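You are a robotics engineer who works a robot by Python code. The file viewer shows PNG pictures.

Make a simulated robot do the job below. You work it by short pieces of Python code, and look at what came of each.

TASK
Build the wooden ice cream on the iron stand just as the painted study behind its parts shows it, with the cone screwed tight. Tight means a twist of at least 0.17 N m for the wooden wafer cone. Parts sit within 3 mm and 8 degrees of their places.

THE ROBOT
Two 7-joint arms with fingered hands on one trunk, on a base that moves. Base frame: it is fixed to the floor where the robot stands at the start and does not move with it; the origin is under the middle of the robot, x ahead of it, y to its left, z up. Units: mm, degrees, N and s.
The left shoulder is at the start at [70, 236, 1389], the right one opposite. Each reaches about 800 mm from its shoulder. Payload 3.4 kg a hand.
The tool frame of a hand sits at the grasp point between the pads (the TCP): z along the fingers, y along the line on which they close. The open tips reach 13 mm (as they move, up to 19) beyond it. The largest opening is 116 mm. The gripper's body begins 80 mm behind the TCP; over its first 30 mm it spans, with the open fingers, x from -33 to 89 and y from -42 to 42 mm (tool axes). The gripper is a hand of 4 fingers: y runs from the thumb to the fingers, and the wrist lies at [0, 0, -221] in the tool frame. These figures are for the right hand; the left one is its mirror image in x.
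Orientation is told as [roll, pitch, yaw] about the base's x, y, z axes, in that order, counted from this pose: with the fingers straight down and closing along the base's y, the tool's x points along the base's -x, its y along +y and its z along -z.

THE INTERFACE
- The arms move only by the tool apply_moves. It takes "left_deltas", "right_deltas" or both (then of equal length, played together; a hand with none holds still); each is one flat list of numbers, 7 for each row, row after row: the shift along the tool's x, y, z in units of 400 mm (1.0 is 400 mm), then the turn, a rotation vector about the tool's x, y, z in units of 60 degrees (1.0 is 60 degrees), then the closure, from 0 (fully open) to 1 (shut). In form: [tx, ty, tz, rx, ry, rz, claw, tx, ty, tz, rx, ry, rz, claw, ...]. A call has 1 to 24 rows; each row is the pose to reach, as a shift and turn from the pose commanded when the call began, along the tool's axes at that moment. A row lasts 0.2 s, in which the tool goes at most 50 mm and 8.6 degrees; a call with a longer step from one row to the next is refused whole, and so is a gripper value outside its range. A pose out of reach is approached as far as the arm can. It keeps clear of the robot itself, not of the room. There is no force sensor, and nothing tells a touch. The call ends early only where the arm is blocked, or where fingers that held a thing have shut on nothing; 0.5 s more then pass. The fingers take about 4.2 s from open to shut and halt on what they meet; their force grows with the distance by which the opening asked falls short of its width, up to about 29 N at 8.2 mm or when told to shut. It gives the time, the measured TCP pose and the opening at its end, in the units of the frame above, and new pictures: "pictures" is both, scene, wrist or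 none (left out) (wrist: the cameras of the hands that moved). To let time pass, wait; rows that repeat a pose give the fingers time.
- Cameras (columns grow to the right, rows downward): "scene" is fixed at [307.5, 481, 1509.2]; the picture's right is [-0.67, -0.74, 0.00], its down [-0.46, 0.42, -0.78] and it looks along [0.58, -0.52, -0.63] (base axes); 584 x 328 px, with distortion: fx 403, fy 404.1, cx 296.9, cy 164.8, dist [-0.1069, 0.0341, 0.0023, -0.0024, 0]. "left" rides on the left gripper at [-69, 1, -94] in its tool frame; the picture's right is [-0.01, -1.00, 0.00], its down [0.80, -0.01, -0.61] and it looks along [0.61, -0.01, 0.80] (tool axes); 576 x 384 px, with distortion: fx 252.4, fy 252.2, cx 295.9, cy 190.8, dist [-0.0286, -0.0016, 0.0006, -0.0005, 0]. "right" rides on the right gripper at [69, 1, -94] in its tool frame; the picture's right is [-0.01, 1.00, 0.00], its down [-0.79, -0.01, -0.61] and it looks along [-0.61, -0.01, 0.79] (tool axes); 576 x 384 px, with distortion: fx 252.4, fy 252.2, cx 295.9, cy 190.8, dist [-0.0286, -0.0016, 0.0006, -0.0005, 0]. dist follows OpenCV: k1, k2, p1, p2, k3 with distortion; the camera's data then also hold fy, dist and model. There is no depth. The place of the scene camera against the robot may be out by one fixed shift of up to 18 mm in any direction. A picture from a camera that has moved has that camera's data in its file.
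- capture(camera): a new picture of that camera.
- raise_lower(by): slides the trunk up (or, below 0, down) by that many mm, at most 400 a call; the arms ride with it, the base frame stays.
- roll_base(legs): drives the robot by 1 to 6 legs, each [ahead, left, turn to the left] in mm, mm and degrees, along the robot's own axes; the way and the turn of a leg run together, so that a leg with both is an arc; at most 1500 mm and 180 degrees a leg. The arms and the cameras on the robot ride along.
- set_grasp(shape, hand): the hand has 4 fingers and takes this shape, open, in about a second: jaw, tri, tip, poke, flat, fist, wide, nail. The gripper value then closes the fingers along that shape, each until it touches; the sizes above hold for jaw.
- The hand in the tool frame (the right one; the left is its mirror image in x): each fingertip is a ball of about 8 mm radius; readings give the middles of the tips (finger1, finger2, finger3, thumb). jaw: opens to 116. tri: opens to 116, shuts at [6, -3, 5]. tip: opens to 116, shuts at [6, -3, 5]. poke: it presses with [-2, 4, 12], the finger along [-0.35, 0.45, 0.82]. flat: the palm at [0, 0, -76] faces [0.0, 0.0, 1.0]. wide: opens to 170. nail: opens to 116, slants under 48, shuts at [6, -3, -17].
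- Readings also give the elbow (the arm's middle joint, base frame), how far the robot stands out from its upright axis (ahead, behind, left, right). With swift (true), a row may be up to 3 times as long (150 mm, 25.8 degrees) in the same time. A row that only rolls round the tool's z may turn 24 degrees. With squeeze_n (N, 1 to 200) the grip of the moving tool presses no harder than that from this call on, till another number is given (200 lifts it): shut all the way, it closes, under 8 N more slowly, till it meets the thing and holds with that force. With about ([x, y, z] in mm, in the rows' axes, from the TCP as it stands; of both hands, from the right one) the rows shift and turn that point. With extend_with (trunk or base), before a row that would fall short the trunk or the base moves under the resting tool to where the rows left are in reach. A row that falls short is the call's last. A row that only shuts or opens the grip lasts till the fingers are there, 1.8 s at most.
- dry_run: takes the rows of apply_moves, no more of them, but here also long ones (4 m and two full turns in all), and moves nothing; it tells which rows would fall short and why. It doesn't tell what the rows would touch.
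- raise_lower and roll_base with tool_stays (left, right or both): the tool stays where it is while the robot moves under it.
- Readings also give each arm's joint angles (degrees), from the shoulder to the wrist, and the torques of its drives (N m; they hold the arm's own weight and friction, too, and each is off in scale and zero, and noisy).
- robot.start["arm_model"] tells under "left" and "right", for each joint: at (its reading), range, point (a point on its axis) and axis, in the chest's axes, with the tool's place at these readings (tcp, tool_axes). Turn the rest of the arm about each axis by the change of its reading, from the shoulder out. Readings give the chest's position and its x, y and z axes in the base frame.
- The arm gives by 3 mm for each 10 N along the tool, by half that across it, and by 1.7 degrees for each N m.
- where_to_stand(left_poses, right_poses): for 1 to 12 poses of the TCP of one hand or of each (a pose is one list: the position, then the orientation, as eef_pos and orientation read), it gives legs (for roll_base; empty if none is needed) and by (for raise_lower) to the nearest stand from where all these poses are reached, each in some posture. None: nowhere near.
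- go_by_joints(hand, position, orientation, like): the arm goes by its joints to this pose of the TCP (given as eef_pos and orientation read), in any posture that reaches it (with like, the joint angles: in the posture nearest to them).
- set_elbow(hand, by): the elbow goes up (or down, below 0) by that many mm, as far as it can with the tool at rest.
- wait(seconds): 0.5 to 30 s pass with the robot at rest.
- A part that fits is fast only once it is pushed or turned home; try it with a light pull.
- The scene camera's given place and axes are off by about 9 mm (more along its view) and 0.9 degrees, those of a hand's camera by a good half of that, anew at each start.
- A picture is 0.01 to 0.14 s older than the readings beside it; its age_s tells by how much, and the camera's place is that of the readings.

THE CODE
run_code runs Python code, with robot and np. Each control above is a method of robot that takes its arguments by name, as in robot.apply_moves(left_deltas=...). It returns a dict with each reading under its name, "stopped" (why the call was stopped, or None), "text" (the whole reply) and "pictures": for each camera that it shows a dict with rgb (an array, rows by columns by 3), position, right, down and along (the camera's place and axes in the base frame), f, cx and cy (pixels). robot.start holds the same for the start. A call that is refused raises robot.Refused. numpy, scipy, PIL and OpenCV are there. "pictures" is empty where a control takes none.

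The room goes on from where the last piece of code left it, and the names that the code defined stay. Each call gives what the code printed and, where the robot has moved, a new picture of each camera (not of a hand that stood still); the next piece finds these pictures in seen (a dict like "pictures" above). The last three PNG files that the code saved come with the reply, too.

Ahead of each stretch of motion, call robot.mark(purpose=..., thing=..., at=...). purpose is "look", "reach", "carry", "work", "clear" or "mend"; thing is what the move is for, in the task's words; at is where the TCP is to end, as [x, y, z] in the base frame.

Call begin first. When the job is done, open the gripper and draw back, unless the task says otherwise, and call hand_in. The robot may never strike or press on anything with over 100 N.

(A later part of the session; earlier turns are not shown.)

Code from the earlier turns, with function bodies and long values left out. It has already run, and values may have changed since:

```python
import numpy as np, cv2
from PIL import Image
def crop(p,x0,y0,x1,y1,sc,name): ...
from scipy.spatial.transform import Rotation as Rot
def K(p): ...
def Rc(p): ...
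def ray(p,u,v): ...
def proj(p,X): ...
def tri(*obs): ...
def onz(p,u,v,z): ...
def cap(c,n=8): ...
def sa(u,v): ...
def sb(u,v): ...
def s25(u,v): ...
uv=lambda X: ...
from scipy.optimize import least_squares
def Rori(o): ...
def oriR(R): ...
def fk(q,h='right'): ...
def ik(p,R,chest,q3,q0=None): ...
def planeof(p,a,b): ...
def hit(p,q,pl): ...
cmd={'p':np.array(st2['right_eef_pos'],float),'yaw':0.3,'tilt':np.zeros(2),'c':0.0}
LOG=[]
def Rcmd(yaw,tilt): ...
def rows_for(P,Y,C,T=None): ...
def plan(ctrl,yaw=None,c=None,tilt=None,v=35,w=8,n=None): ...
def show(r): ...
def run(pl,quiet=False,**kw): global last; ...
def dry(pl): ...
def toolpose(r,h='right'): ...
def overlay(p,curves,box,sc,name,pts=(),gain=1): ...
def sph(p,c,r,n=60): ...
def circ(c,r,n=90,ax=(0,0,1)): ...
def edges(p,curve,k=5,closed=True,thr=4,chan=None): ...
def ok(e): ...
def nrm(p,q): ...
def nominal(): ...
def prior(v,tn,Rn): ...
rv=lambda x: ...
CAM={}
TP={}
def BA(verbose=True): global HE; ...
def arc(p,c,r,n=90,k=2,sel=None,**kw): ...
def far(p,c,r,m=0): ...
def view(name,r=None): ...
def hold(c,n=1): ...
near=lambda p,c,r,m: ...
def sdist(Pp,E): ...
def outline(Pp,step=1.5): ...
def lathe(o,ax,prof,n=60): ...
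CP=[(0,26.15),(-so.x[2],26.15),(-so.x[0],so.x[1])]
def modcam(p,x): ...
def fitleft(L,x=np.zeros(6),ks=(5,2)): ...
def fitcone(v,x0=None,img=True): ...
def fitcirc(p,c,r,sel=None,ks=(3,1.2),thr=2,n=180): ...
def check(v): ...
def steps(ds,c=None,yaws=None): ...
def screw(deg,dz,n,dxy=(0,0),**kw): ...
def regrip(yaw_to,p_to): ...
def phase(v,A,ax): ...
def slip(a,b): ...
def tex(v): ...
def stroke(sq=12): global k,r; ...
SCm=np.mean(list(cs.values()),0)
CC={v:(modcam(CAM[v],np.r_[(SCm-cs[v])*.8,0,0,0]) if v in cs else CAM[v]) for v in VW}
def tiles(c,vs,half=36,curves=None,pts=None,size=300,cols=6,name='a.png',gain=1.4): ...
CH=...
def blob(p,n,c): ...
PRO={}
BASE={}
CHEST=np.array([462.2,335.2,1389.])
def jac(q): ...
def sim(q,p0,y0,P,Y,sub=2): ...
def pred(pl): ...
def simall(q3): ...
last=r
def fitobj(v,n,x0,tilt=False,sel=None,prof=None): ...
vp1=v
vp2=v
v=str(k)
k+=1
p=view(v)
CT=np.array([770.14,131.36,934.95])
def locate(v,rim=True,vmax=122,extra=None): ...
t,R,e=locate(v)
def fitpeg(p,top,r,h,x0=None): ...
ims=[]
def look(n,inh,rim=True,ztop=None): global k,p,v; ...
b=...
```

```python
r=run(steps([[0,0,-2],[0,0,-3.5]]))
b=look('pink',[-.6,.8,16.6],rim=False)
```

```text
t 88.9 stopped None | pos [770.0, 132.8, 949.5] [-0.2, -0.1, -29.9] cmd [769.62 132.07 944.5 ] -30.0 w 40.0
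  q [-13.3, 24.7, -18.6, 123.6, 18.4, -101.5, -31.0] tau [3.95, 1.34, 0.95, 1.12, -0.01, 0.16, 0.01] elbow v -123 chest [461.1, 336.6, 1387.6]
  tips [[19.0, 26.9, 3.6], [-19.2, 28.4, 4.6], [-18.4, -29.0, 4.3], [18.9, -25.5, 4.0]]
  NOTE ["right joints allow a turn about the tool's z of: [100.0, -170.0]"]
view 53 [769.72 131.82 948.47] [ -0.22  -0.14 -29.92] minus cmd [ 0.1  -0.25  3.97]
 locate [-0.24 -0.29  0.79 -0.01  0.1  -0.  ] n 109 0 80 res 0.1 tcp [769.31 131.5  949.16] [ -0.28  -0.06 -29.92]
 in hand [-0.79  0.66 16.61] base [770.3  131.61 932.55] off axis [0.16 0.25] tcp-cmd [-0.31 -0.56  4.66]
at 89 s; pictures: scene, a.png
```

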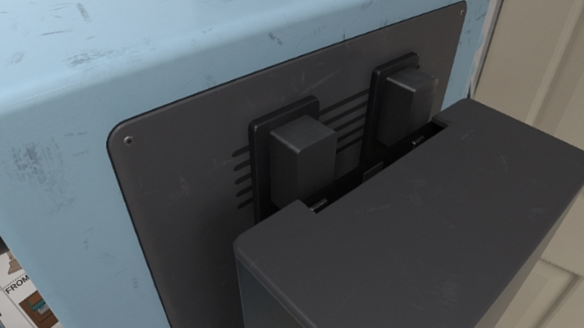

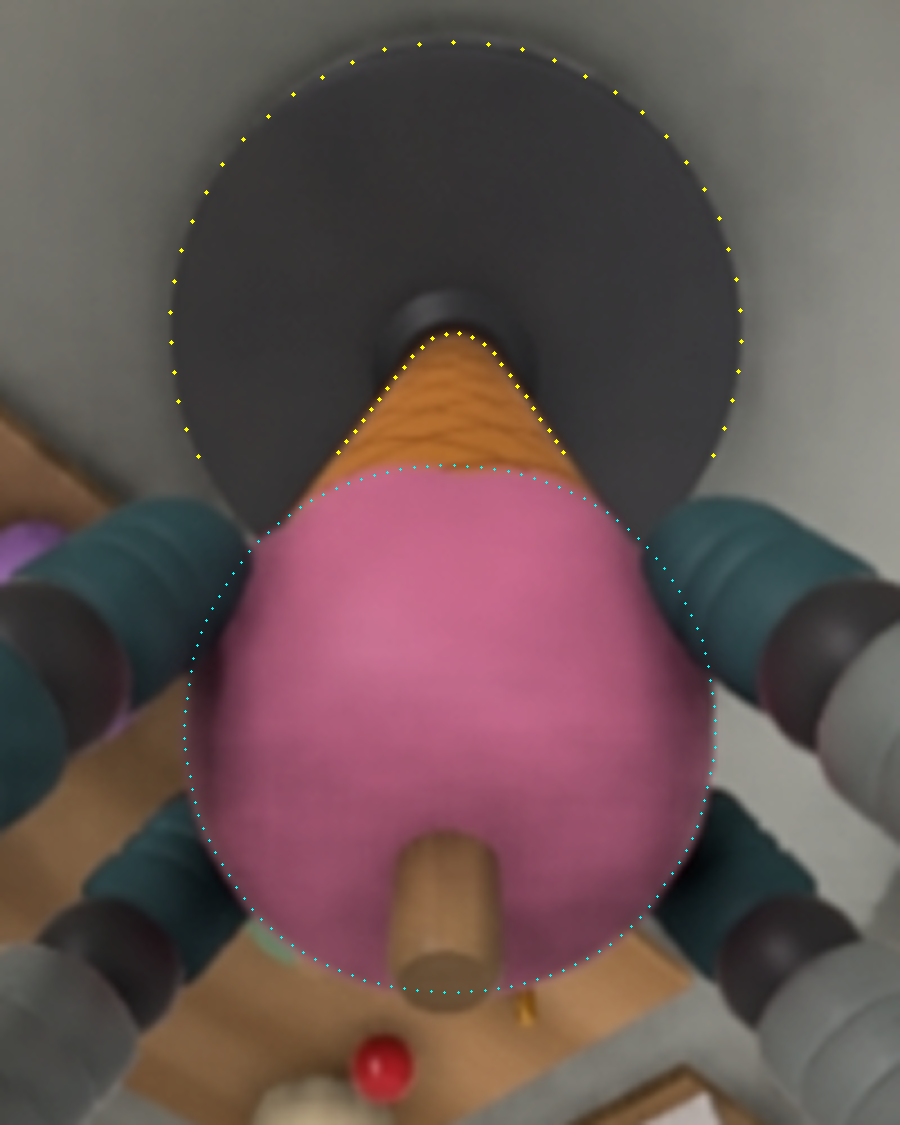

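```python
r=run(steps([[0,0,3.5],[0,0,6.3]]))
b=look('pink',[-.6,.8,16.6],rim=False)
```

```text
t 90.0 stopped None | pos [768.9, 130.8, 952.5] [-0.3, 0.0, -29.9] cmd [769.62 132.07 950.8 ] -30.0 w 40.1
  q [-13.1, 24.7, -18.6, 124.0, 18.5, -102.3, -30.9] tau [7.99, 0.69, 1.96, 3.38, 0.02, 0.35, -0.01] elbow v -121 chest [460.9, 334.8, 1388.8]
  tips [[19.0, 26.9, 3.6], [-19.2, 28.4, 4.6], [-18.4, -29.0, 4.3], [18.9, -25.5, 4.0]]
  NOTE ["right joints allow a turn about the tool's z of: [100.0, -170.0]"]
view 54 [769.11 131.74 951.54] [ -0.32   0.02 -29.92] minus cmd [-0.51 -0.32  0.74]
 locate [ 0.37 -0.29  0.42 -0.    0.06 -0.  ] n 111 0 82 res 0.1 tcp [769.38 131.45 951.9 ] [ -0.35   0.07 -29.92]
 in hand [-0.7   0.64 16.93] base [770.24 131.58 934.97] off axis [0.1  0.22] tcp-cmd [-0.24 -0.62  1.1 ]
at 90 s; pictures: scene, a.png
```

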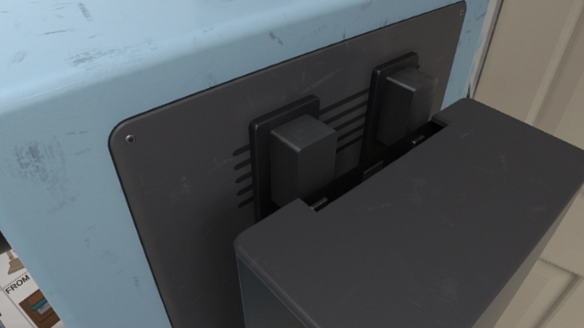

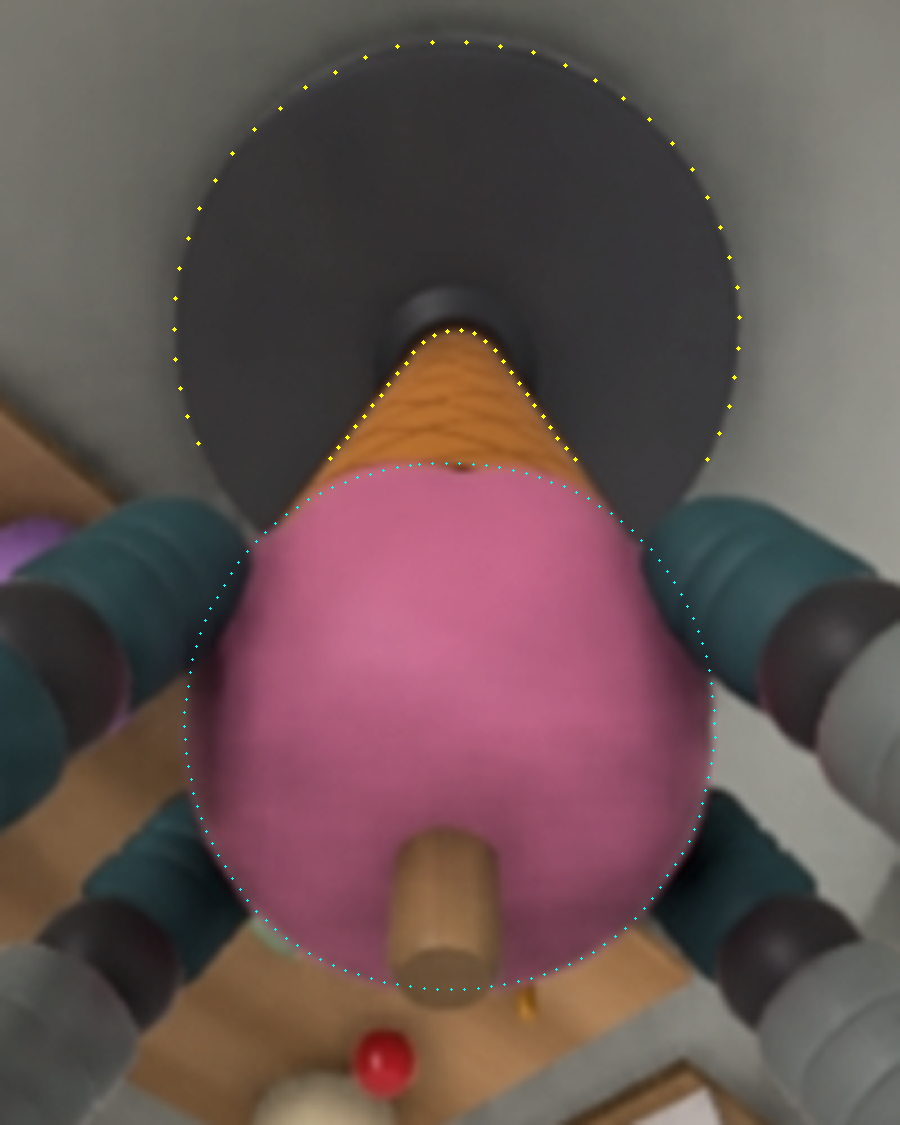

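```python
r=run(steps([[0,0,6],[0,0,13],[0,0,15],[0,0,11],[0,0,5],[0,0,0],[0,0,-4],[0,0,-7],[0,0,-10.5]]),squeeze_n=29)
b=look('pink',[-.6,.8,16.3],rim=False)
```

```text
t 92.4 stopped None | pos [770.5, 132.2, 945.3] [0.1, -0.4, -30.0] cmd [769.62 132.07 940.3 ] -30.0 w 40.5
  q [-13.7, 24.0, -18.4, 123.3, 17.6, -101.0, -31.7] tau [1.55, 1.62, 0.68, -0.14, 0.2, 0.07, -0.04] elbow v -118 chest [461.3, 336.9, 1387.3]
  tips [[18.8, 25.6, 2.9], [-19.8, 26.7, 4.2], [-18.4, -29.0, 4.3], [19.9, -26.7, 2.8]]
  NOTE ["right joints allow a turn about the tool's z of: [100.0, -170.0]"]
view 55 [770.57 132.71 945.9 ] [  0.07  -0.42 -29.98] minus cmd [0.95 0.64 5.6 ]
 locate [-0.86 -0.43  0.26 -0.04  0.18 -0.  ] n 107 0 78 res 0.1 tcp [769.42 132.21 945.99] [ -0.05  -0.29 -29.98]
 in hand [-1.11 -0.13 13.17] base [770.36 131.5  932.83] off axis [0.22 0.14] tcp-cmd [-0.2   0.14  5.69]
at 92 s; pictures: scene, right, a.png
```

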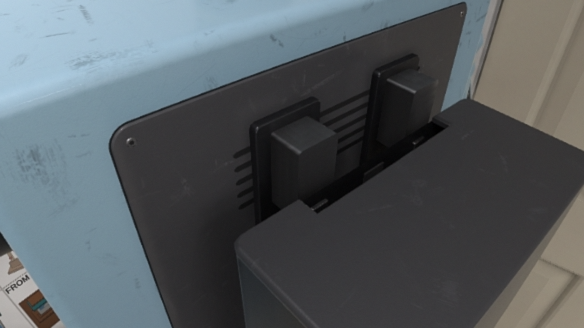

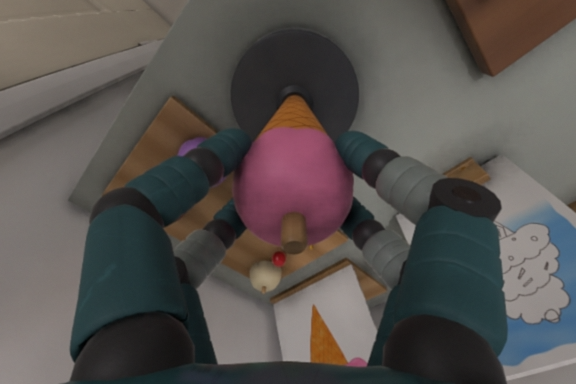

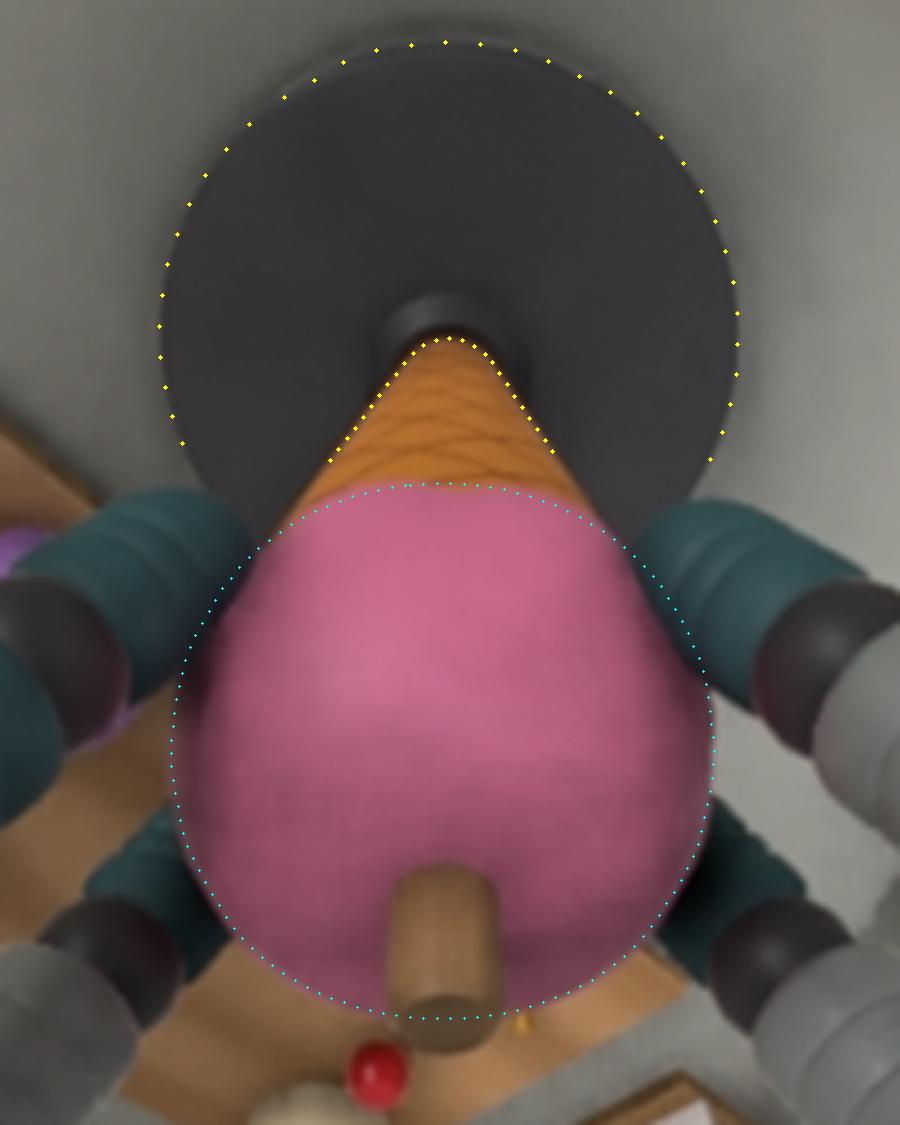

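```python
r=run(steps([[0,0,4],[0,0,6.2]]))
b=look('pink',[-1,0,13.6],rim=False)
```

```text
t 93.1 stopped None | pos [769.5, 133.0, 946.6] [-0.1, -0.1, -29.9] cmd [769.62 132.07 946.5 ] -30.0 w 40.5
  q [-13.6, 24.0, -18.4, 123.6, 17.7, -101.5, -31.5] tau [7.65, 1.31, 1.85, 3.72, 0.02, 0.22, 0.04] elbow v -119 chest [462.6, 336.2, 1387.5]
  tips [[19.0, 25.9, 3.9], [-19.8, 26.7, 4.2], [-18.4, -29.0, 4.3], [19.9, -26.7, 2.8]]
  NOTE ["right joints allow a turn about the tool's z of: [100.0, -170.0]"]
view 56 [769.5  132.95 947.09] [ -0.15  -0.09 -29.94] minus cmd [-0.12  0.88  0.59]
 locate [ 0.19 -0.83 -0.19 -0.    0.03 -0.01] n 107 0 78 res 0.1 tcp [769.63 132.11 946.87] [ -0.17  -0.06 -29.95]
 in hand [-1.33  0.07 13.56] base [770.81 131.46 933.31] off axis [0.67 0.1 ] tcp-cmd [0.01 0.04 0.37]
at 93 s; pictures: scene, a.png
```

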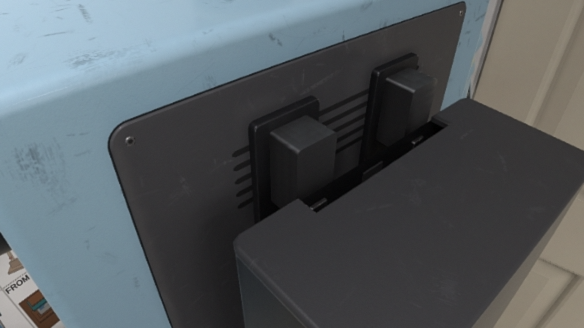

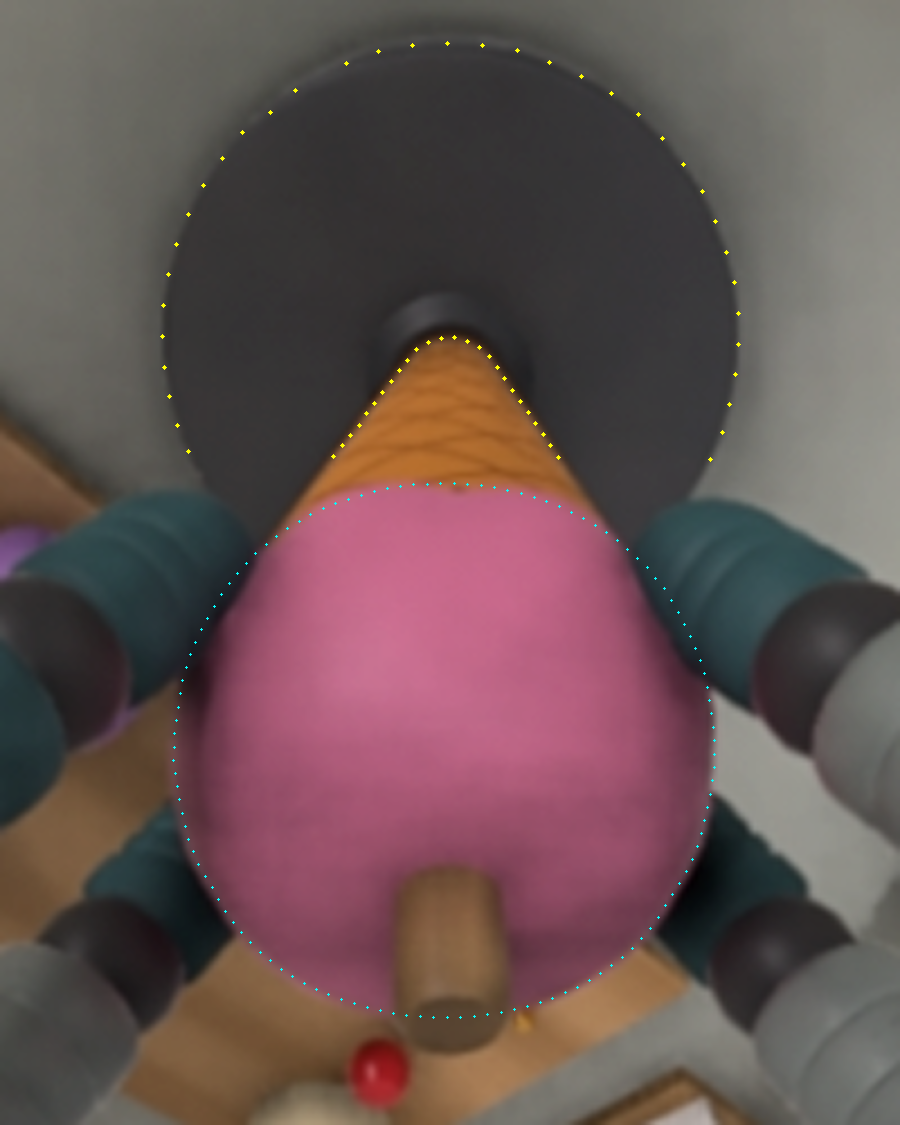

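```python
r=run(steps([[-.2,0,-2.2]]))
robot.mark(purpose="clear",thing="pink scoop",at=[770,131,1005])
r=run(hold(0.47))
b=look('pink',[-1,0,12.5],rim=False);PINK=b.copy();vpk=v
```

```text
t 93.7 stopped None | pos [769.5, 133.1, 946.3] [-0.2, -0.1, -29.9] cmd [769.42 132.07 944.3 ] -30.0 w 40.5
  q [-13.5, 24.0, -18.5, 123.2, 17.7, -101.5, -31.5] tau [5.95, 0.59, 1.27, 2.13, 0.08, 0.35, 0.01] elbow v -119 chest [460.0, 335.8, 1388.2]
  tips [[19.0, 25.9, 3.9], [-19.8, 26.7, 4.2], [-18.4, -29.0, 4.3], [19.9, -26.7, 2.8]]
  NOTE ["right joints allow a turn about the tool's z of: [100.0, -170.0]"]
t 94.9 stopped None | pos [770.4, 131.8, 945.6] [-0.3, 0.0, -29.9] cmd [769.42 132.07 944.3 ] -30.0 w 62.0
  q [-13.5, 24.0, -18.5, 123.1, 17.7, -101.3, -31.6] tau [6.05, 0.42, 1.31, 2.75, 0.16, 0.0, 0.01] elbow v -119 chest [463.0, 336.8, 1388.3]
  tips [[19.1, 39.9, 4.6], [-19.4, 38.9, 3.2], [-18.4, -39.1, 4.7], [19.1, -39.2, 5.8]]
  NOTE ["right joints allow a turn about the tool's z of: [100.0, -170.0]"]
view 57 [769.92 131.95 945.65] [ -0.3   -0.02 -29.89] minus cmd [ 0.5  -0.12  1.35]
 locate [ 0.13 -0.27  0.17 -0.    0.09 -0.  ] n 106 0 77 res 0.1 tcp [769.9  131.67 945.72] [ -0.34   0.06 -29.89]
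 in hand [ 0.17  0.16 12.71] base [769.78 131.84 933.01] off axis [-0.36  0.48] tcp-cmd [ 0.48 -0.39  1.42]
at 95 s; pictures: scene, right, a.png
```

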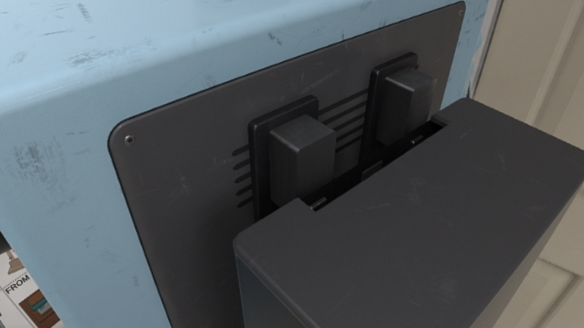

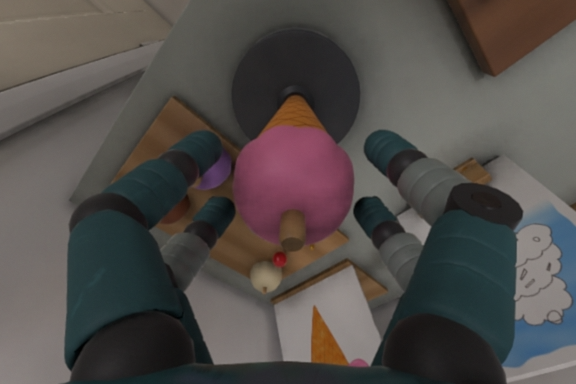

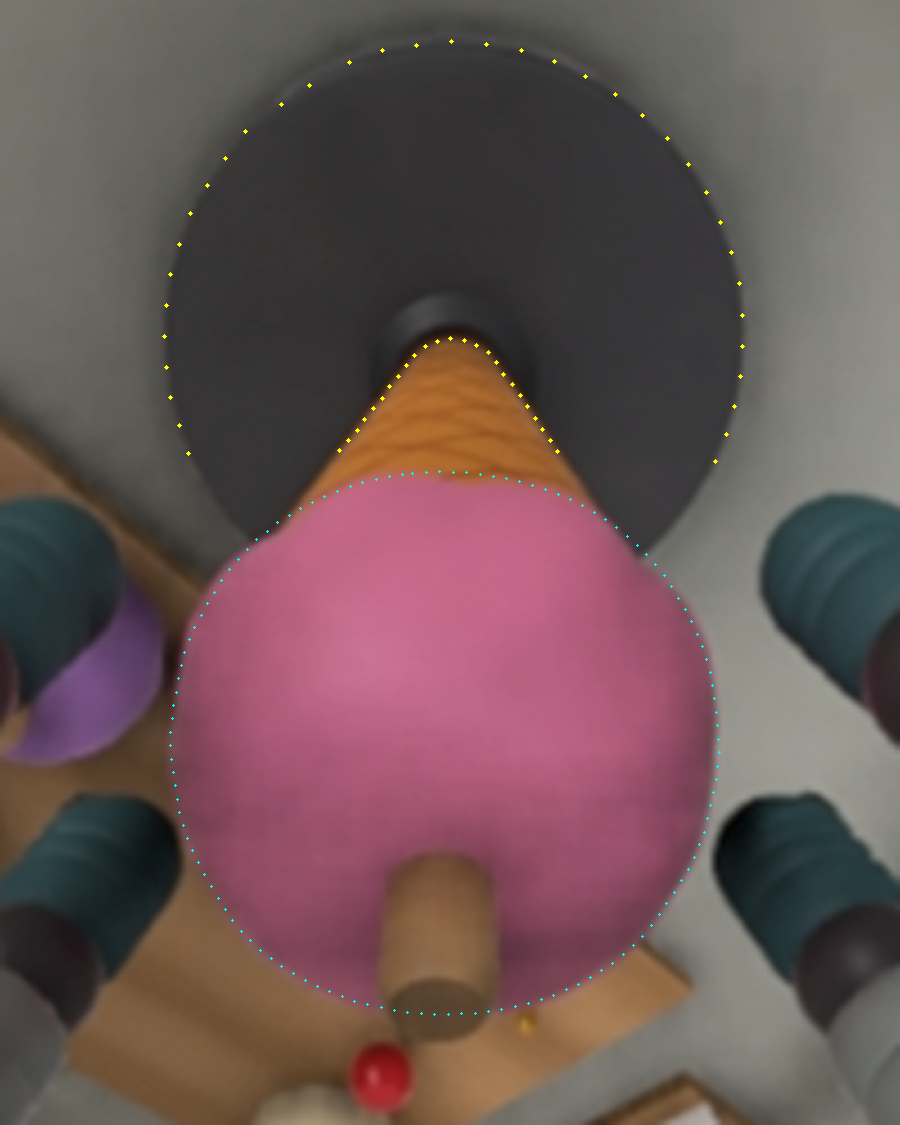

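```python
def handpts(yt,held=None):
    P=[]
    for sx in(-19,19):
        for sy in(-1,1):
            for a in np.linspace(0,1,7):P.append([sx,sy*(yt+(64-yt)*a),5-50*a,8+4*a])
            for a in np.linspace(0,1,5):P.append([sx,sy*(64-26*a),-45-45*a,13])
    for x in np.arange(-25,90,12):
        for y in(-30,0,30):
            for z in(-90,-115):P.append([x,y,z,14])
    if held:
        for a in np.linspace(0,6.28,16):P.append([(held[0]-3)*np.cos(a),(held[0]-3)*np.sin(a),held[1]-3,3])
        P+=[[0,0,held[1]-3,3]]+[[held[0]*.45*np.cos(a),held[0]*.45*np.sin(a),held[1]-3,3] for a in np.linspace(0,6.28,9)]
    return np.array(P)
def cyl(X,c,r,z0,z1):
    dr=np.linalg.norm(X[:,:2]-np.array(c)[:2],axis=1)-r;dz=np.maximum(z0-X[:,2],X[:,2]-z1)
    return np.hypot(np.maximum(dr,0),np.maximum(dz,0))+np.minimum(np.maximum(dr,dz),0)
def clear(pl,obs,yt=39,held=None):
    H=handpts(yt,held);out=[];P=np.vstack([cmd['p'],pl[0]]);Y=np.r_[cmd['yaw'],pl[1]]
    for i in range(len(P)-1):
        m=1e9
        for a in(.25,.5,.75,1):
            X=P[i]+a*(P[i+1]-P[i])+H[:,:3]@Rori([0,0,Y[i]+a*(Y[i+1]-Y[i])]).T
            m=min(m,min((cyl(X,*o)-H[:,3]).min() for o in obs))
        out.append(round(float(m)))
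    print('clearance',out)
FIX=[(CT,55,800,823.5),(CT,18,823,880),(CT,26,880,935),([870.9,33.4],26,806,828),([870.9,33.4],20,806,839),([870.9,33.4],5,806,853),([970,-36.4],23,806,828),([970,-36.4],15,806,837),([970,-36.4],3,806,846)]
CHE=[([948.5,1.3],10,806,827)];BRO=[(BASE['brown'],24,806,826),(BASE['brown'],17,806,837),(BASE['brown'],3,806,846)]
STK=[(CT,28,935,955),(CT,21,935,966),(CT,5,935,980)]
robot.mark(purpose="reach",thing="purple scoop",at=[777.7,17.8,823])
g=BASE['purple'][:2]
pl=plan([[769.5,132,1010],[769.5,132,1030],[772,100,1030],[g[0],g[1]-15,1030],[*g,1010],[*g,960],[*g,861]],yaw=-40,v=36);pred(pl);clear(pl,FIX+CHE+BRO+STK);print(pl[0])
```

```text
elbow v [-119, -119, -124, -135, -145, -148, -144, -138, -131, -126, -124] q end [-18.  24.  -3. 103.  22. -84. -42.]
clearance [7, 7, 17, 25, 29, 38, 34, 25, 20, 12, 10]
[[ 769.44  132.04  955.63]
 [ 769.52  131.17  979.34]
 [ 770.38  119.26 1010.49]
 [ 772.52   87.86 1021.89]
 [ 774.81   54.31 1017.55]
 [ 776.7    28.09  996.93]
 [ 777.46   19.1   964.29]
 [ 777.64   17.75  930.2 ]
 [ 777.67   17.79  896.06]
 [ 777.67   17.84  872.33]
 [ 777.67   17.84  861.  ]]
at 95 s; pictures: none, as the robot has not moved
```

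```python
r=run(pl)
v=str(k);k+=1;p=view(v);CC[v]=p;vq1=v
x,e=fitobj(v,'purple',BASE['purple']);t,R=TP[v];print(x,x-t)
overlay(p,[outline(proj(p,lathe(x,(0,0,1),PRO['purple'])),3)],(0,0,576,384),2.5,'a.png',gain=1.3)
```

```text
t 97.6 stopped None | pos [776.6, 18.9, 860.7] [-0.4, 0.1, -39.8] cmd [777.67  17.84 861.  ] -40.0 w 61.2
  q [-16.7, 36.7, -11.8, 104.4, 30.6, -79.1, -31.7] tau [4.8, 4.33, 2.23, 2.57, 0.15, 0.07, 0.05] elbow v -171 chest [463.2, 334.9, 1387.5]
  tips [[19.1, 39.9, 4.6], [-19.4, 38.9, 3.2], [-18.4, -39.1, 4.7], [18.8, -38.7, 3.8]]
  NOTE ["right joints allow a turn about the tool's z of: [160.0, -160.0]"]
view 58 [776.12  18.78 861.83] [ -0.38   0.06 -39.81] minus cmd [-1.55  0.94  0.83]
[777.56  19.   806.6 ] [  1.44   0.22 -55.23]
at 98 s; pictures: scene, right, a.png
```

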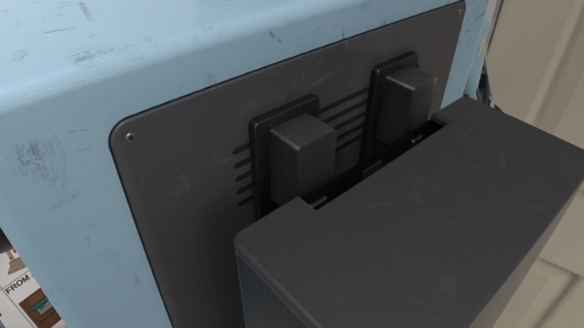

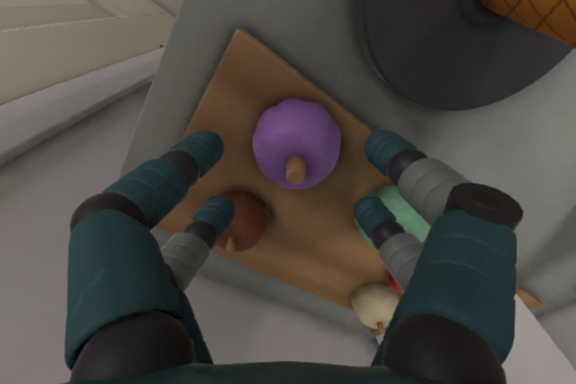

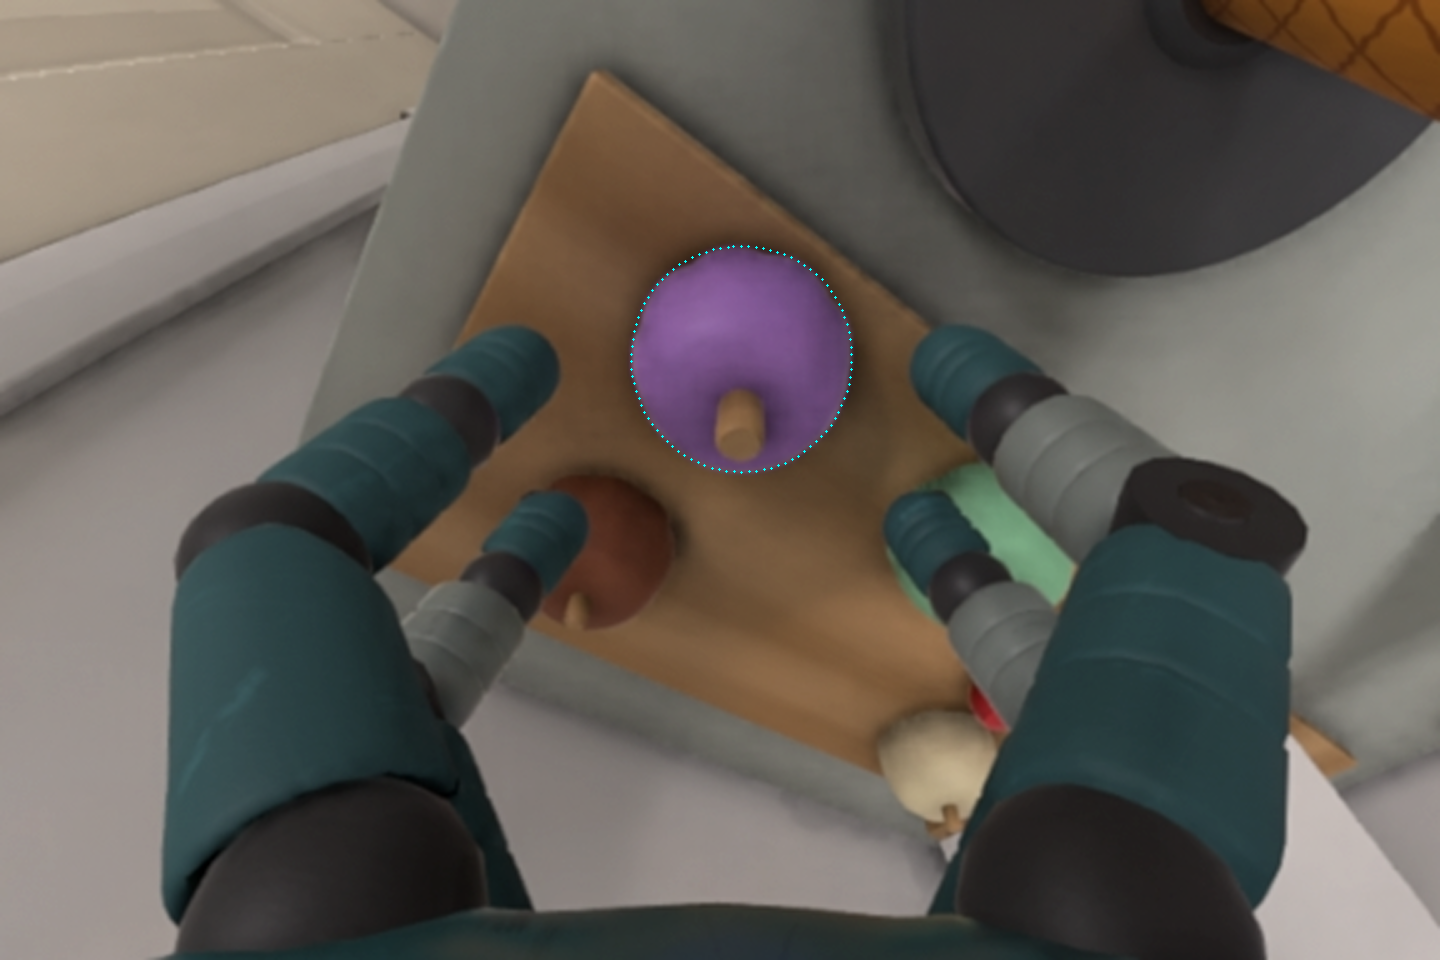

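```python
tg=cmd['p']+[1.2,.3,0]
r=run(plan([[*tg[:2],850],[*tg[:2],821.8]],n=4))
v=str(k);k+=1;p=view(v);CC[v]=p;vq2=v
x,e0=fitobj(v,'purple',BASE['purple']);t,R=TP[v];ih=R.T@(x-t);print(x,ih)
if np.linalg.norm(ih[:2])<2.5:
    r=run(hold(1.0),squeeze_n=20)
    v=str(k);k+=1;p=view(v);CC[v]=p;t,R=TP[v]
    x,e=fitobj(v,'purple',t+R@(ih-[0,0,.5]));ih=R.T@(x-t);print(x,ih)
overlay(p,[e0],(195,90,395,270),5,'a.png',gain=1.3)
```

```text
t 98.9 stopped None | pos [779.1, 19.1, 822.8] [-0.4, 0.0, -39.8] cmd [778.87  18.14 821.8 ] -40.0 w 61.2
  q [-13.9, 33.9, -14.9, 95.7, 28.6, -73.4, -33.6] tau [5.1, 3.55, 1.77, 2.07, 0.12, 0.03, 0.1] elbow v -161 chest [463.3, 334.9, 1387.5]
  tips [[19.1, 39.9, 4.6], [-19.4, 38.9, 3.2], [-18.4, -39.1, 4.7], [18.8, -38.7, 3.8]]
  NOTE ["right joints allow a turn about the tool's z of: [160.0, -160.0]"]
view 59 [778.71  18.73 822.38] [ -0.42  -0.01 -39.81] minus cmd [-0.17  0.59  0.58]
[778.4   18.38 805.71] [ 0.01 -0.34 16.68]
t 100.4 stopped None | pos [778.8, 19.3, 822.6] [-0.4, 0.0, -39.8] cmd [778.87  18.14 821.8 ] -40.0 w 36.2
  q [-14.0, 33.9, -14.9, 95.7, 28.5, -73.3, -33.6] tau [5.46, 3.56, 2.02, 2.5, 0.26, 0.04, 0.03] elbow v -161 chest [463.2, 334.9, 1387.4]
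  tips [[18.1, 25.1, 4.1], [-18.6, 26.1, 3.4], [-18.4, -24.4, 4.1], [19.3, -23.8, 3.5]]
  NOTE ["right joints allow a turn about the tool's z of: [160.0, -160.0]"]
view 60 [778.37  18.89 822.19] [ -0.41  -0.02 -39.81] minus cmd [-0.5   0.75  0.39]
[779.75  18.66 805.96] [-1.2   0.82 16.22]
at 100 s; pictures: scene, right, a.png
```

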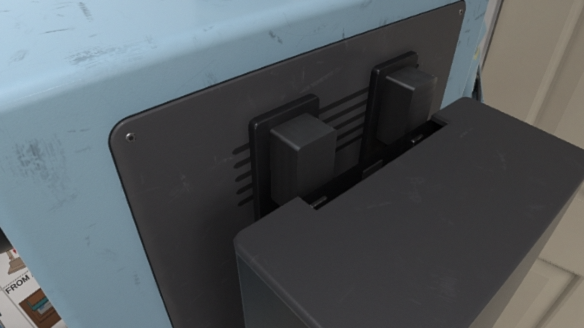

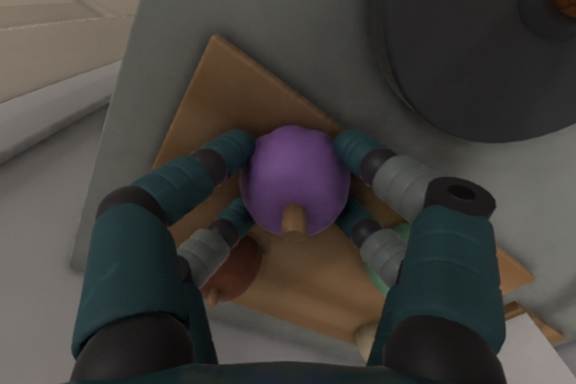

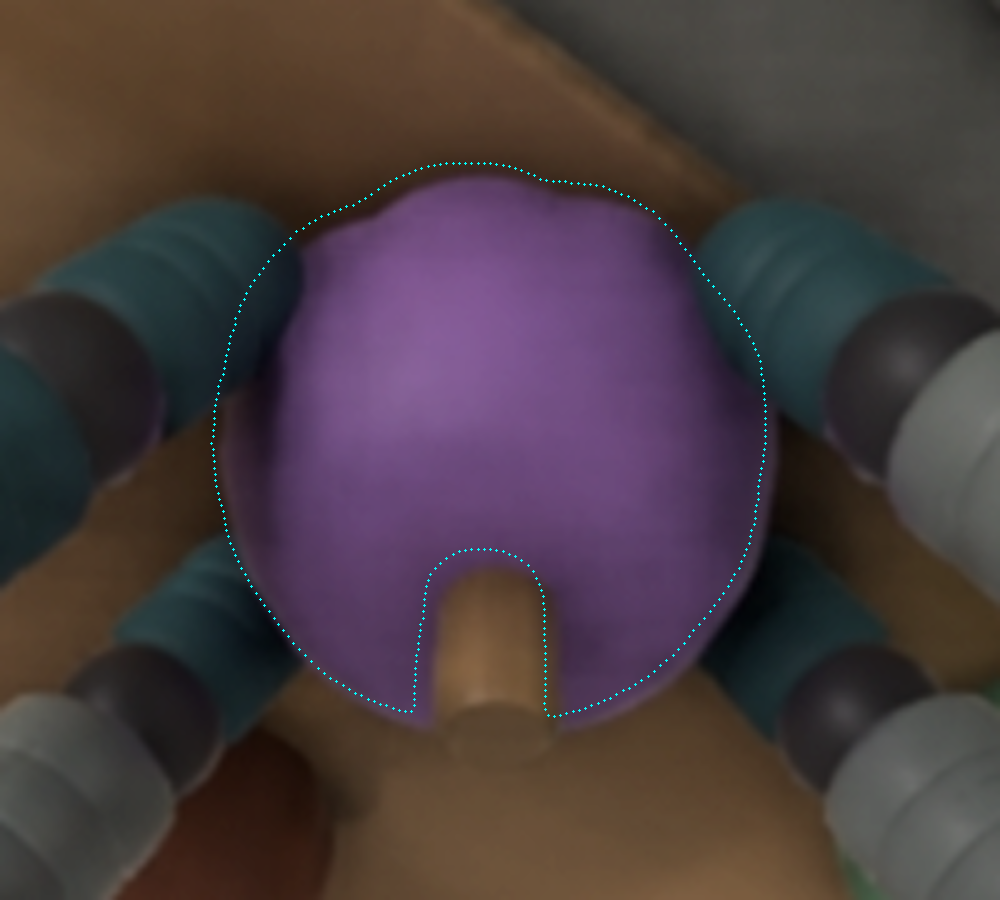

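```python
LIM=-110.
def sim(q,p0,y0,P,Y,sub=2):
    q=np.array(q,float);out=[];pp,yy=np.array(p0),y0
    dp=np.array(p0)-CHEST-fk(q)[0]
    for p,y in zip(P,Y):
        for j in range(1,sub+3):
            x=min(1,j/sub);J,a,b=jac(q)
            d=np.linalg.pinv(J)@np.r_[pp+(p-pp)*x-CHEST-dp-a,200*Rot.from_matrix(Rori([0,0,yy+(y-yy)*x])@b.T).as_rotvec()]
            if q[5]+d[5]<LIM:
                nv=np.linalg.svd(J)[2][-1];d+=nv*np.clip((LIM-q[5]-d[5])/nv[5],-8,8)
            q+=d
        pp,yy=p,y;out.append((q.copy(),uv(fk(q)[2][3]+CHEST)))
    return out
i=[j for j,(c,_) in enumerate(LOG) if abs(c['p'][2]-861)<.01][0];c0,r0=LOG[i-1]
for LIM in(-115.,-113.,-111.,-109.):
    o=sim(r0['right_joint angles'],c0['p'],c0['yaw'],pl[0],pl[1]);print(LIM,o[-1][0].round(1),[int(a[1][1]) for a in o])
print(LOG[i][1]['right_joint angles'])
```

```text
-115.0 [-18.2  24.5  -2.3 104.3  22.5 -84.2 -42. ] [-120, -120, -125, -136, -145, -148, -144, -138, -131, -126, -124]
-113.0 [-17.9  28.5  -5.2 104.3  25.3 -82.7 -38.7] [-120, -120, -138, -155, -164, -167, -162, -156, -148, -143, -140]
-111.0 [-17.5  32.   -7.8 104.3  27.7 -81.3 -35.8] [-120, -120, -157, -171, -180, -183, -178, -171, -163, -157, -154]
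-109.0 [-16.8  35.5 -10.6 104.3  30.1 -79.7 -32.9] [-120, -120, -174, -187, -196, -199, -194, -186, -177, -171, -168]
[-16.7, 36.7, -11.8, 104.4, 30.6, -79.1, -31.7]
at 100 s; pictures: none, as the robot has not moved
```

```python
LIM=-108.3
def up_path(g,tg,h=28):
    z=tg[2];g=np.array(g[:2]);t2=np.array(tg[:2]);d=(g-t2)/np.linalg.norm(g-t2)
    return [[*g,z-70],[*g,z-10],[*(g+d*5),z+h],[*(t2+d*40),z+h],[*t2,z+h],tg]
def down_path(g,zs,zh=861,far=15):
    s0=cmd['p'][:2];g=np.array(g[:2]);d=(g-s0)/np.linalg.norm(g-s0)
    return [[*s0,zs],[*s0,zs+20],[*(s0+d*32),zs+20],[*(s0+d*(115+far)),zs+20],[*g,zs-30],[*g,zs-70],[*g,zh]]
sv=dict(cmd)
for ys in((-30,-40,-40,-60,-50),(-10,-40,-20,-60,-20),(-40,-70,-60,-60,-60)):
    q=np.array(last['right_joint angles']);print(ys)
    for i,yw in enumerate(ys):
        ctrl=[lambda:up_path(cmd['p'],[769,132,999]),lambda:down_path(BASE['brown'],1040),lambda:up_path(cmd['p'],[769,132,1030]),lambda:down_path([948,1],1065),lambda:up_path(cmd['p'],[769,132,1055])][i]()
        pl=plan(ctrl,yaw=yw,v=38);o=sim(q,cmd['p'],cmd['yaw'],pl[0],pl[1],1);q=o[-1][0];cmd.update(p=pl[0][-1]-[0,0,18 if i%2==0 else 39],yaw=yw)
        q=sim(q,pl[0][-1],yw,[cmd['p']],[yw])[-1][0]
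        print('  ',[int(a[1][1]) for a in o],q.round())
    cmd.update(sv)
```

```text
(-30, -40, -40, -60, -50)
   [-166, -175, -185, -194, -202, -205, -201, -190, -180, -178] [  -7.   37.  -25.  129.   30. -103.  -19.]
   [-177, -189, -219, -236, -246, -249, -248, -244, -237, -227, -219, -215] [-10.  43. -15.  86.  41. -67. -41.]
   [-206, -213, -224, -234, -243, -249, -252, -253, -250, -242, -228, -218, -215] [   1.   46.  -30.  133.   40. -103.   -0.]
   [-214, -218, -238, -242, -244, -243, -240, -235, -228, -218, -207, -197, -189, -185] [ 29.  27. -36.  49.  41. -68. -24.]
   [-172, -182, -195, -208, -218, -227, -235, -240, -242, -241, -243, -241, -238, -237] [   8.   51.  -34.  136.   48. -103.   16.]
(-10, -40, -20, -60, -20)
   [-167, -177, -190, -202, -212, -218, -216, -206, -197, -195] [  -4.   41.  -28.  129.   34. -101.  -35.]
   [-193, -194, -219, -234, -243, -245, -243, -237, -229, -218, -210, -206] [-10.  41. -12.  86.  39. -69. -43.]
   [-198, -205, -217, -228, -238, -245, -249, -250, -248, -241, -229, -219, -217] [   2.   46.  -31.  133.   41. -103.  -20.]
   [-216, -218, -238, -242, -243, -241, -238, -232, -224, -215, -203, -193, -185, -180] [ 29.  26. -34.  49.  39. -68. -25.]
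   [-169, -179, -192, -205, -216, -226, -234, -240, -243, -244, -243, -241, -239, -238] [   9.   52.  -34.  136.   48. -103.  -14.]
(-40, -70, -60, -60, -60)
   [-166, -173, -182, -190, -196, -198, -193, -189, -180, -177] [  -7.   37.  -25.  129.   30. -103.   -9.]
   [-176, -190, -219, -234, -243, -245, -243, -237, -229, -218, -210, -206] [-10.  41. -12.  86.  39. -69. -13.]
   [-198, -205, -215, -226, -235, -241, -245, -246, -243, -236, -223, -215, -213] [   1.   45.  -30.  133.   40. -104.   19.]
   [-213, -218, -238, -243, -245, -245, -243, -238, -231, -222, -211, -201, -193, -189] [ 30.  28. -39.  49.  43. -67. -23.]
   [-176, -186, -199, -212, -222, -231, -238, -244, -246, -246, -243, -241, -238, -237] [   8.   51.  -34.  136.   48. -103.   26.]
at 100 s; pictures: none, as the robot has not moved
```

```python
robot.mark(purpose="carry",thing="purple scoop",at=[769,131.7,982])
off=Rori([0,0,-40])@np.array([-.8,.8,0]);tg=np.r_[PINK[:2],999.5]-off+[.3,.5,0]
pl=plan(up_path(cmd['p'],tg),tilt=(.25,0),v=36);pred(pl);clear(pl,FIX+CHE+BRO+STK,25,(27,15.5));print(pl[0][-5:]);dry(pl)
```

```text
elbow v [-166, -173, -182, -190, -196, -198, -192, -190, -180, -178] q end [  -6.   37.  -24.  131.   32. -106.   -8.]
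clearance [9, 9, 10, 21, 29, 38, 34, 25, 15, 4]
[[ 777.04   39.26  998.79]
 [ 774.46   68.92 1017.26]
 [ 771.41  103.94 1020.48]
 [ 769.31  128.13 1010.91]
 [ 768.95  132.24  999.5 ]]
every row is in reach
right fingertips at the last pose, as now bent (base frame): [[771.0, 164.0, 996.0], [801.0, 140.0, 996.0], [768.0, 101.0, 996.0], [740.0, 127.0, 997.0]]
at 100 s; pictures: scene
```

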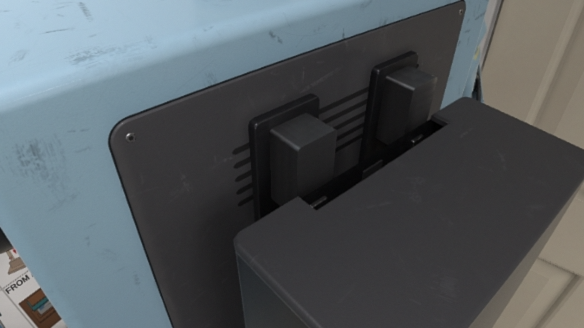

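```python
r=run(pl)
def locate(v,rim=False,vmax=122,extra=None):
    p=CAM[v];x=np.zeros(6)
    for kk in (4,1.5,1.2):
        q=modcam(p,x)
        e1=arc(q,SCm,54.68,n=180,k=kk,thr=2,sel=lambda X,u:u[:,1]<min(vmax,proj(q,SCm)[0,1]+18))
        PP=proj(q,lathe(PINK,(0,0,1),PRO['pink']))
        e1=e1[sdist(PP,e1)>3]
        e3=ok(edges(q,outline(proj(q,lathe(CT,(0,0,1),CP)),1),kk));e3=e3[(sdist(PP,e3)>2.5)&(e3[:,1]<vmax)]
        def cr(q,e,c,r):
            d=nrm(q,e)@Rc(q).T;t=q['position'];lam=(c[2]-t[2])/d[:,2];return (np.linalg.norm((t+d*lam[:,None])[:,:2]-c[:2],axis=1)-r)*252/lam
        def f(x):
            q=modcam(p,x);return np.r_[cr(q,e1,SCm,54.68),sdist(proj(q,lathe(CT,(0,0,1),CP)),e3) if len(e3) else [],np.tile(x[:3]*.1,30),np.tile(x[3:]*1.2,30)]
        so=least_squares(f,x,loss='soft_l1',f_scale=.3);x=so.x
    q=modcam(p,x);R=Rc(q)@HE[1].T;t=q['position']-R@HE[0];CC[v]=q
    print(' locate',x,'n',len(e1),len(e3),'res',round(np.median(abs(so.fun[:-180])),2),'tcp',t,oriR(R))
    return t,R,np.vstack([e1,e3])
b=look('purple',[-1,.8,16])
overlay(CC[v],[outline(proj(CC[v],lathe(PINK,(0,0,1),PRO['pink'])),3),outline(proj(CC[v],lathe(b,(0,0,1),PRO['purple'])),3),proj(CC[v],circ(SCm,54.68))],(205,20,385,260),5,'a.png',gain=1.3)
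```

```text
t 103.0 stopped None | pos [770.8, 132.1, 1001.4] [0.1, 0.0, -40.3] cmd [768.95 132.24 999.5 ] -40.0 w 36.2
  q [-2.4, 41.5, -27.5, 131.4, 35.6, -103.7, -3.5] tau [6.38, 2.99, 2.08, 2.71, 0.2, 0.05, -0.05] elbow v -198 chest [463.3, 335.1, 1387.3]
  tips [[18.1, 25.1, 4.1], [-18.6, 26.1, 3.4], [-18.4, -24.4, 4.1], [18.2, -23.2, 3.8]]
  NOTE ["right joints allow a turn about the tool's z of: [220.0, -190.0]"]
view 61 [ 770.29  132.47 1001.38] [ -0.02  -0.   -40.3 ] minus cmd [1.34 0.23 1.88]
 locate [-0.23 -0.66  0.17 -0.01  0.04 -0.01] n 107 34 res 0.1 tcp [ 769.98  131.79 1001.52] [ -0.05   0.03 -40.3 ]
 in hand [-2.99  0.73 17.49] base [772.72 130.4  984.03] off axis [ 2.58 -0.96] tcp-cmd [ 1.03 -0.45  2.02]
at 103 s; pictures: scene, right, a.png
```

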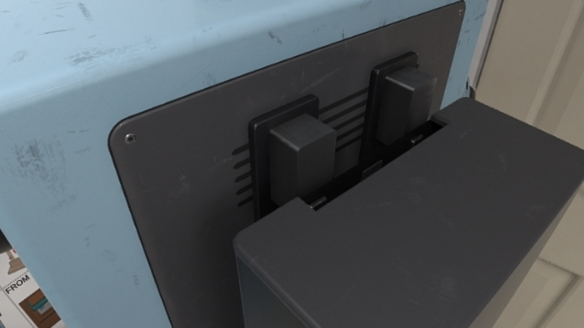

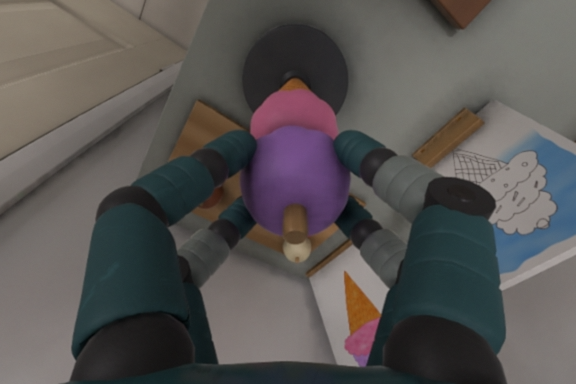

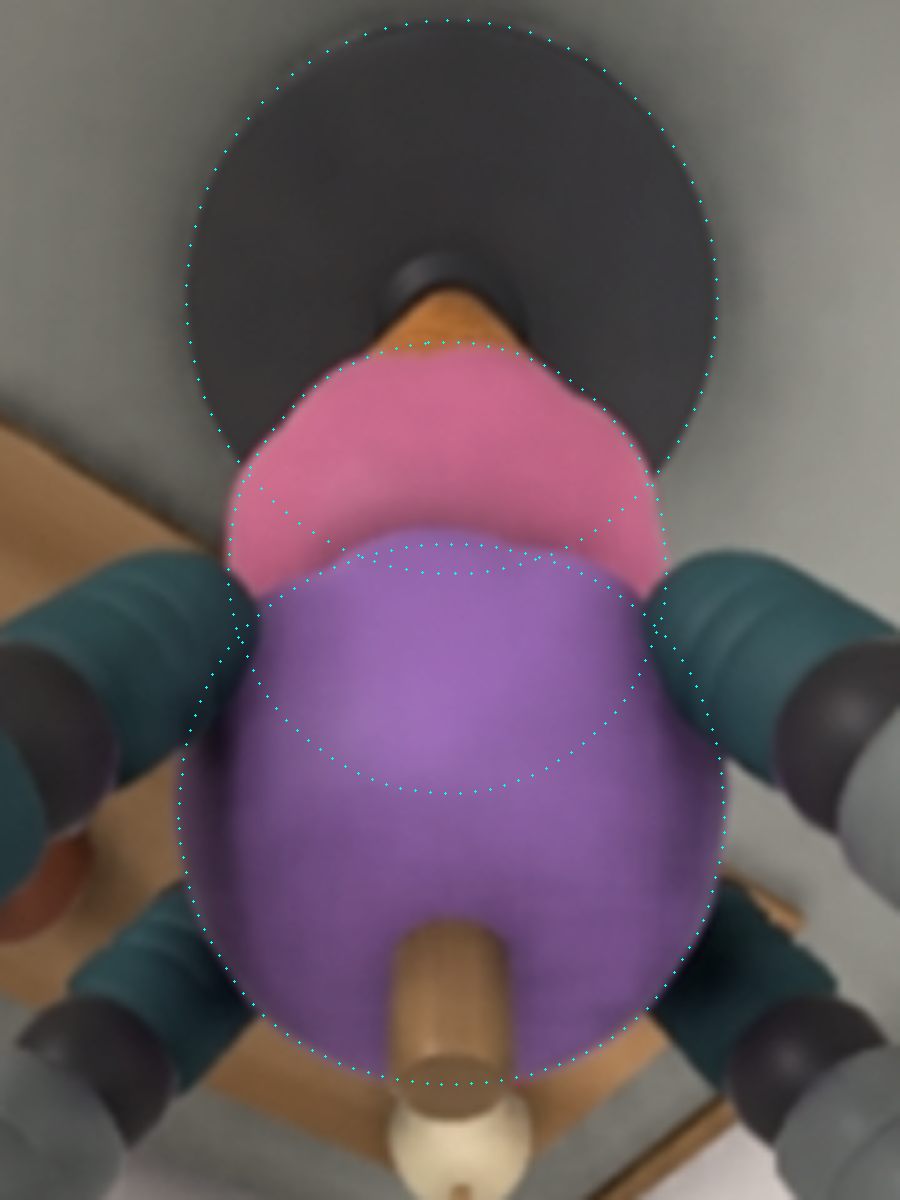

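```python
CH['purple']=lambda a:np.clip(np.minimum((a[...,2]-a[...,1])/(a[...,0]+5)*200,15+((a[...,2]+1)/(a[...,0]+1)-0.86)*200),-40,70)
r=run(steps([[-1,0,-2],[-1.2,0,-4.5]]))
b=look('purple',[-1,.8,16]);print(b-PINK)
```

```text
t 103.8 stopped None | pos [767.7, 133.1, 996.2] [0.2, 0.0, -40.3] cmd [767.75 132.24 995.  ] -40.0 w 36.2
  q [-3.2, 41.8, -27.7, 131.2, 35.2, -102.6, -3.7] tau [5.67, 3.47, 2.51, 2.17, 0.15, 0.06, -0.05] elbow v -197 chest [463.3, 335.1, 1387.3]
  tips [[18.1, 25.1, 4.1], [-18.6, 26.1, 3.4], [-18.4, -24.4, 4.1], [18.2, -23.2, 3.8]]
  NOTE ["right joints allow a turn about the tool's z of: [170.0, -190.0]"]
view 62 [768.05 132.55 996.4 ] [  0.08   0.04 -40.31] minus cmd [0.3  0.31 1.4 ]
 locate [-0.38 -0.63  0.37 -0.01  0.06 -0.01] n 108 42 res 0.1 tcp [767.56 131.9  996.71] [  0.03   0.08 -40.31]
 in hand [-1.43  0.95 16.52] base [769.26 131.72 980.19] off axis [-0.88  0.36] tcp-cmd [-0.19 -0.34  1.71]
[-0.52 -0.12 47.18]
at 104 s; pictures: scene, right, a.png
```

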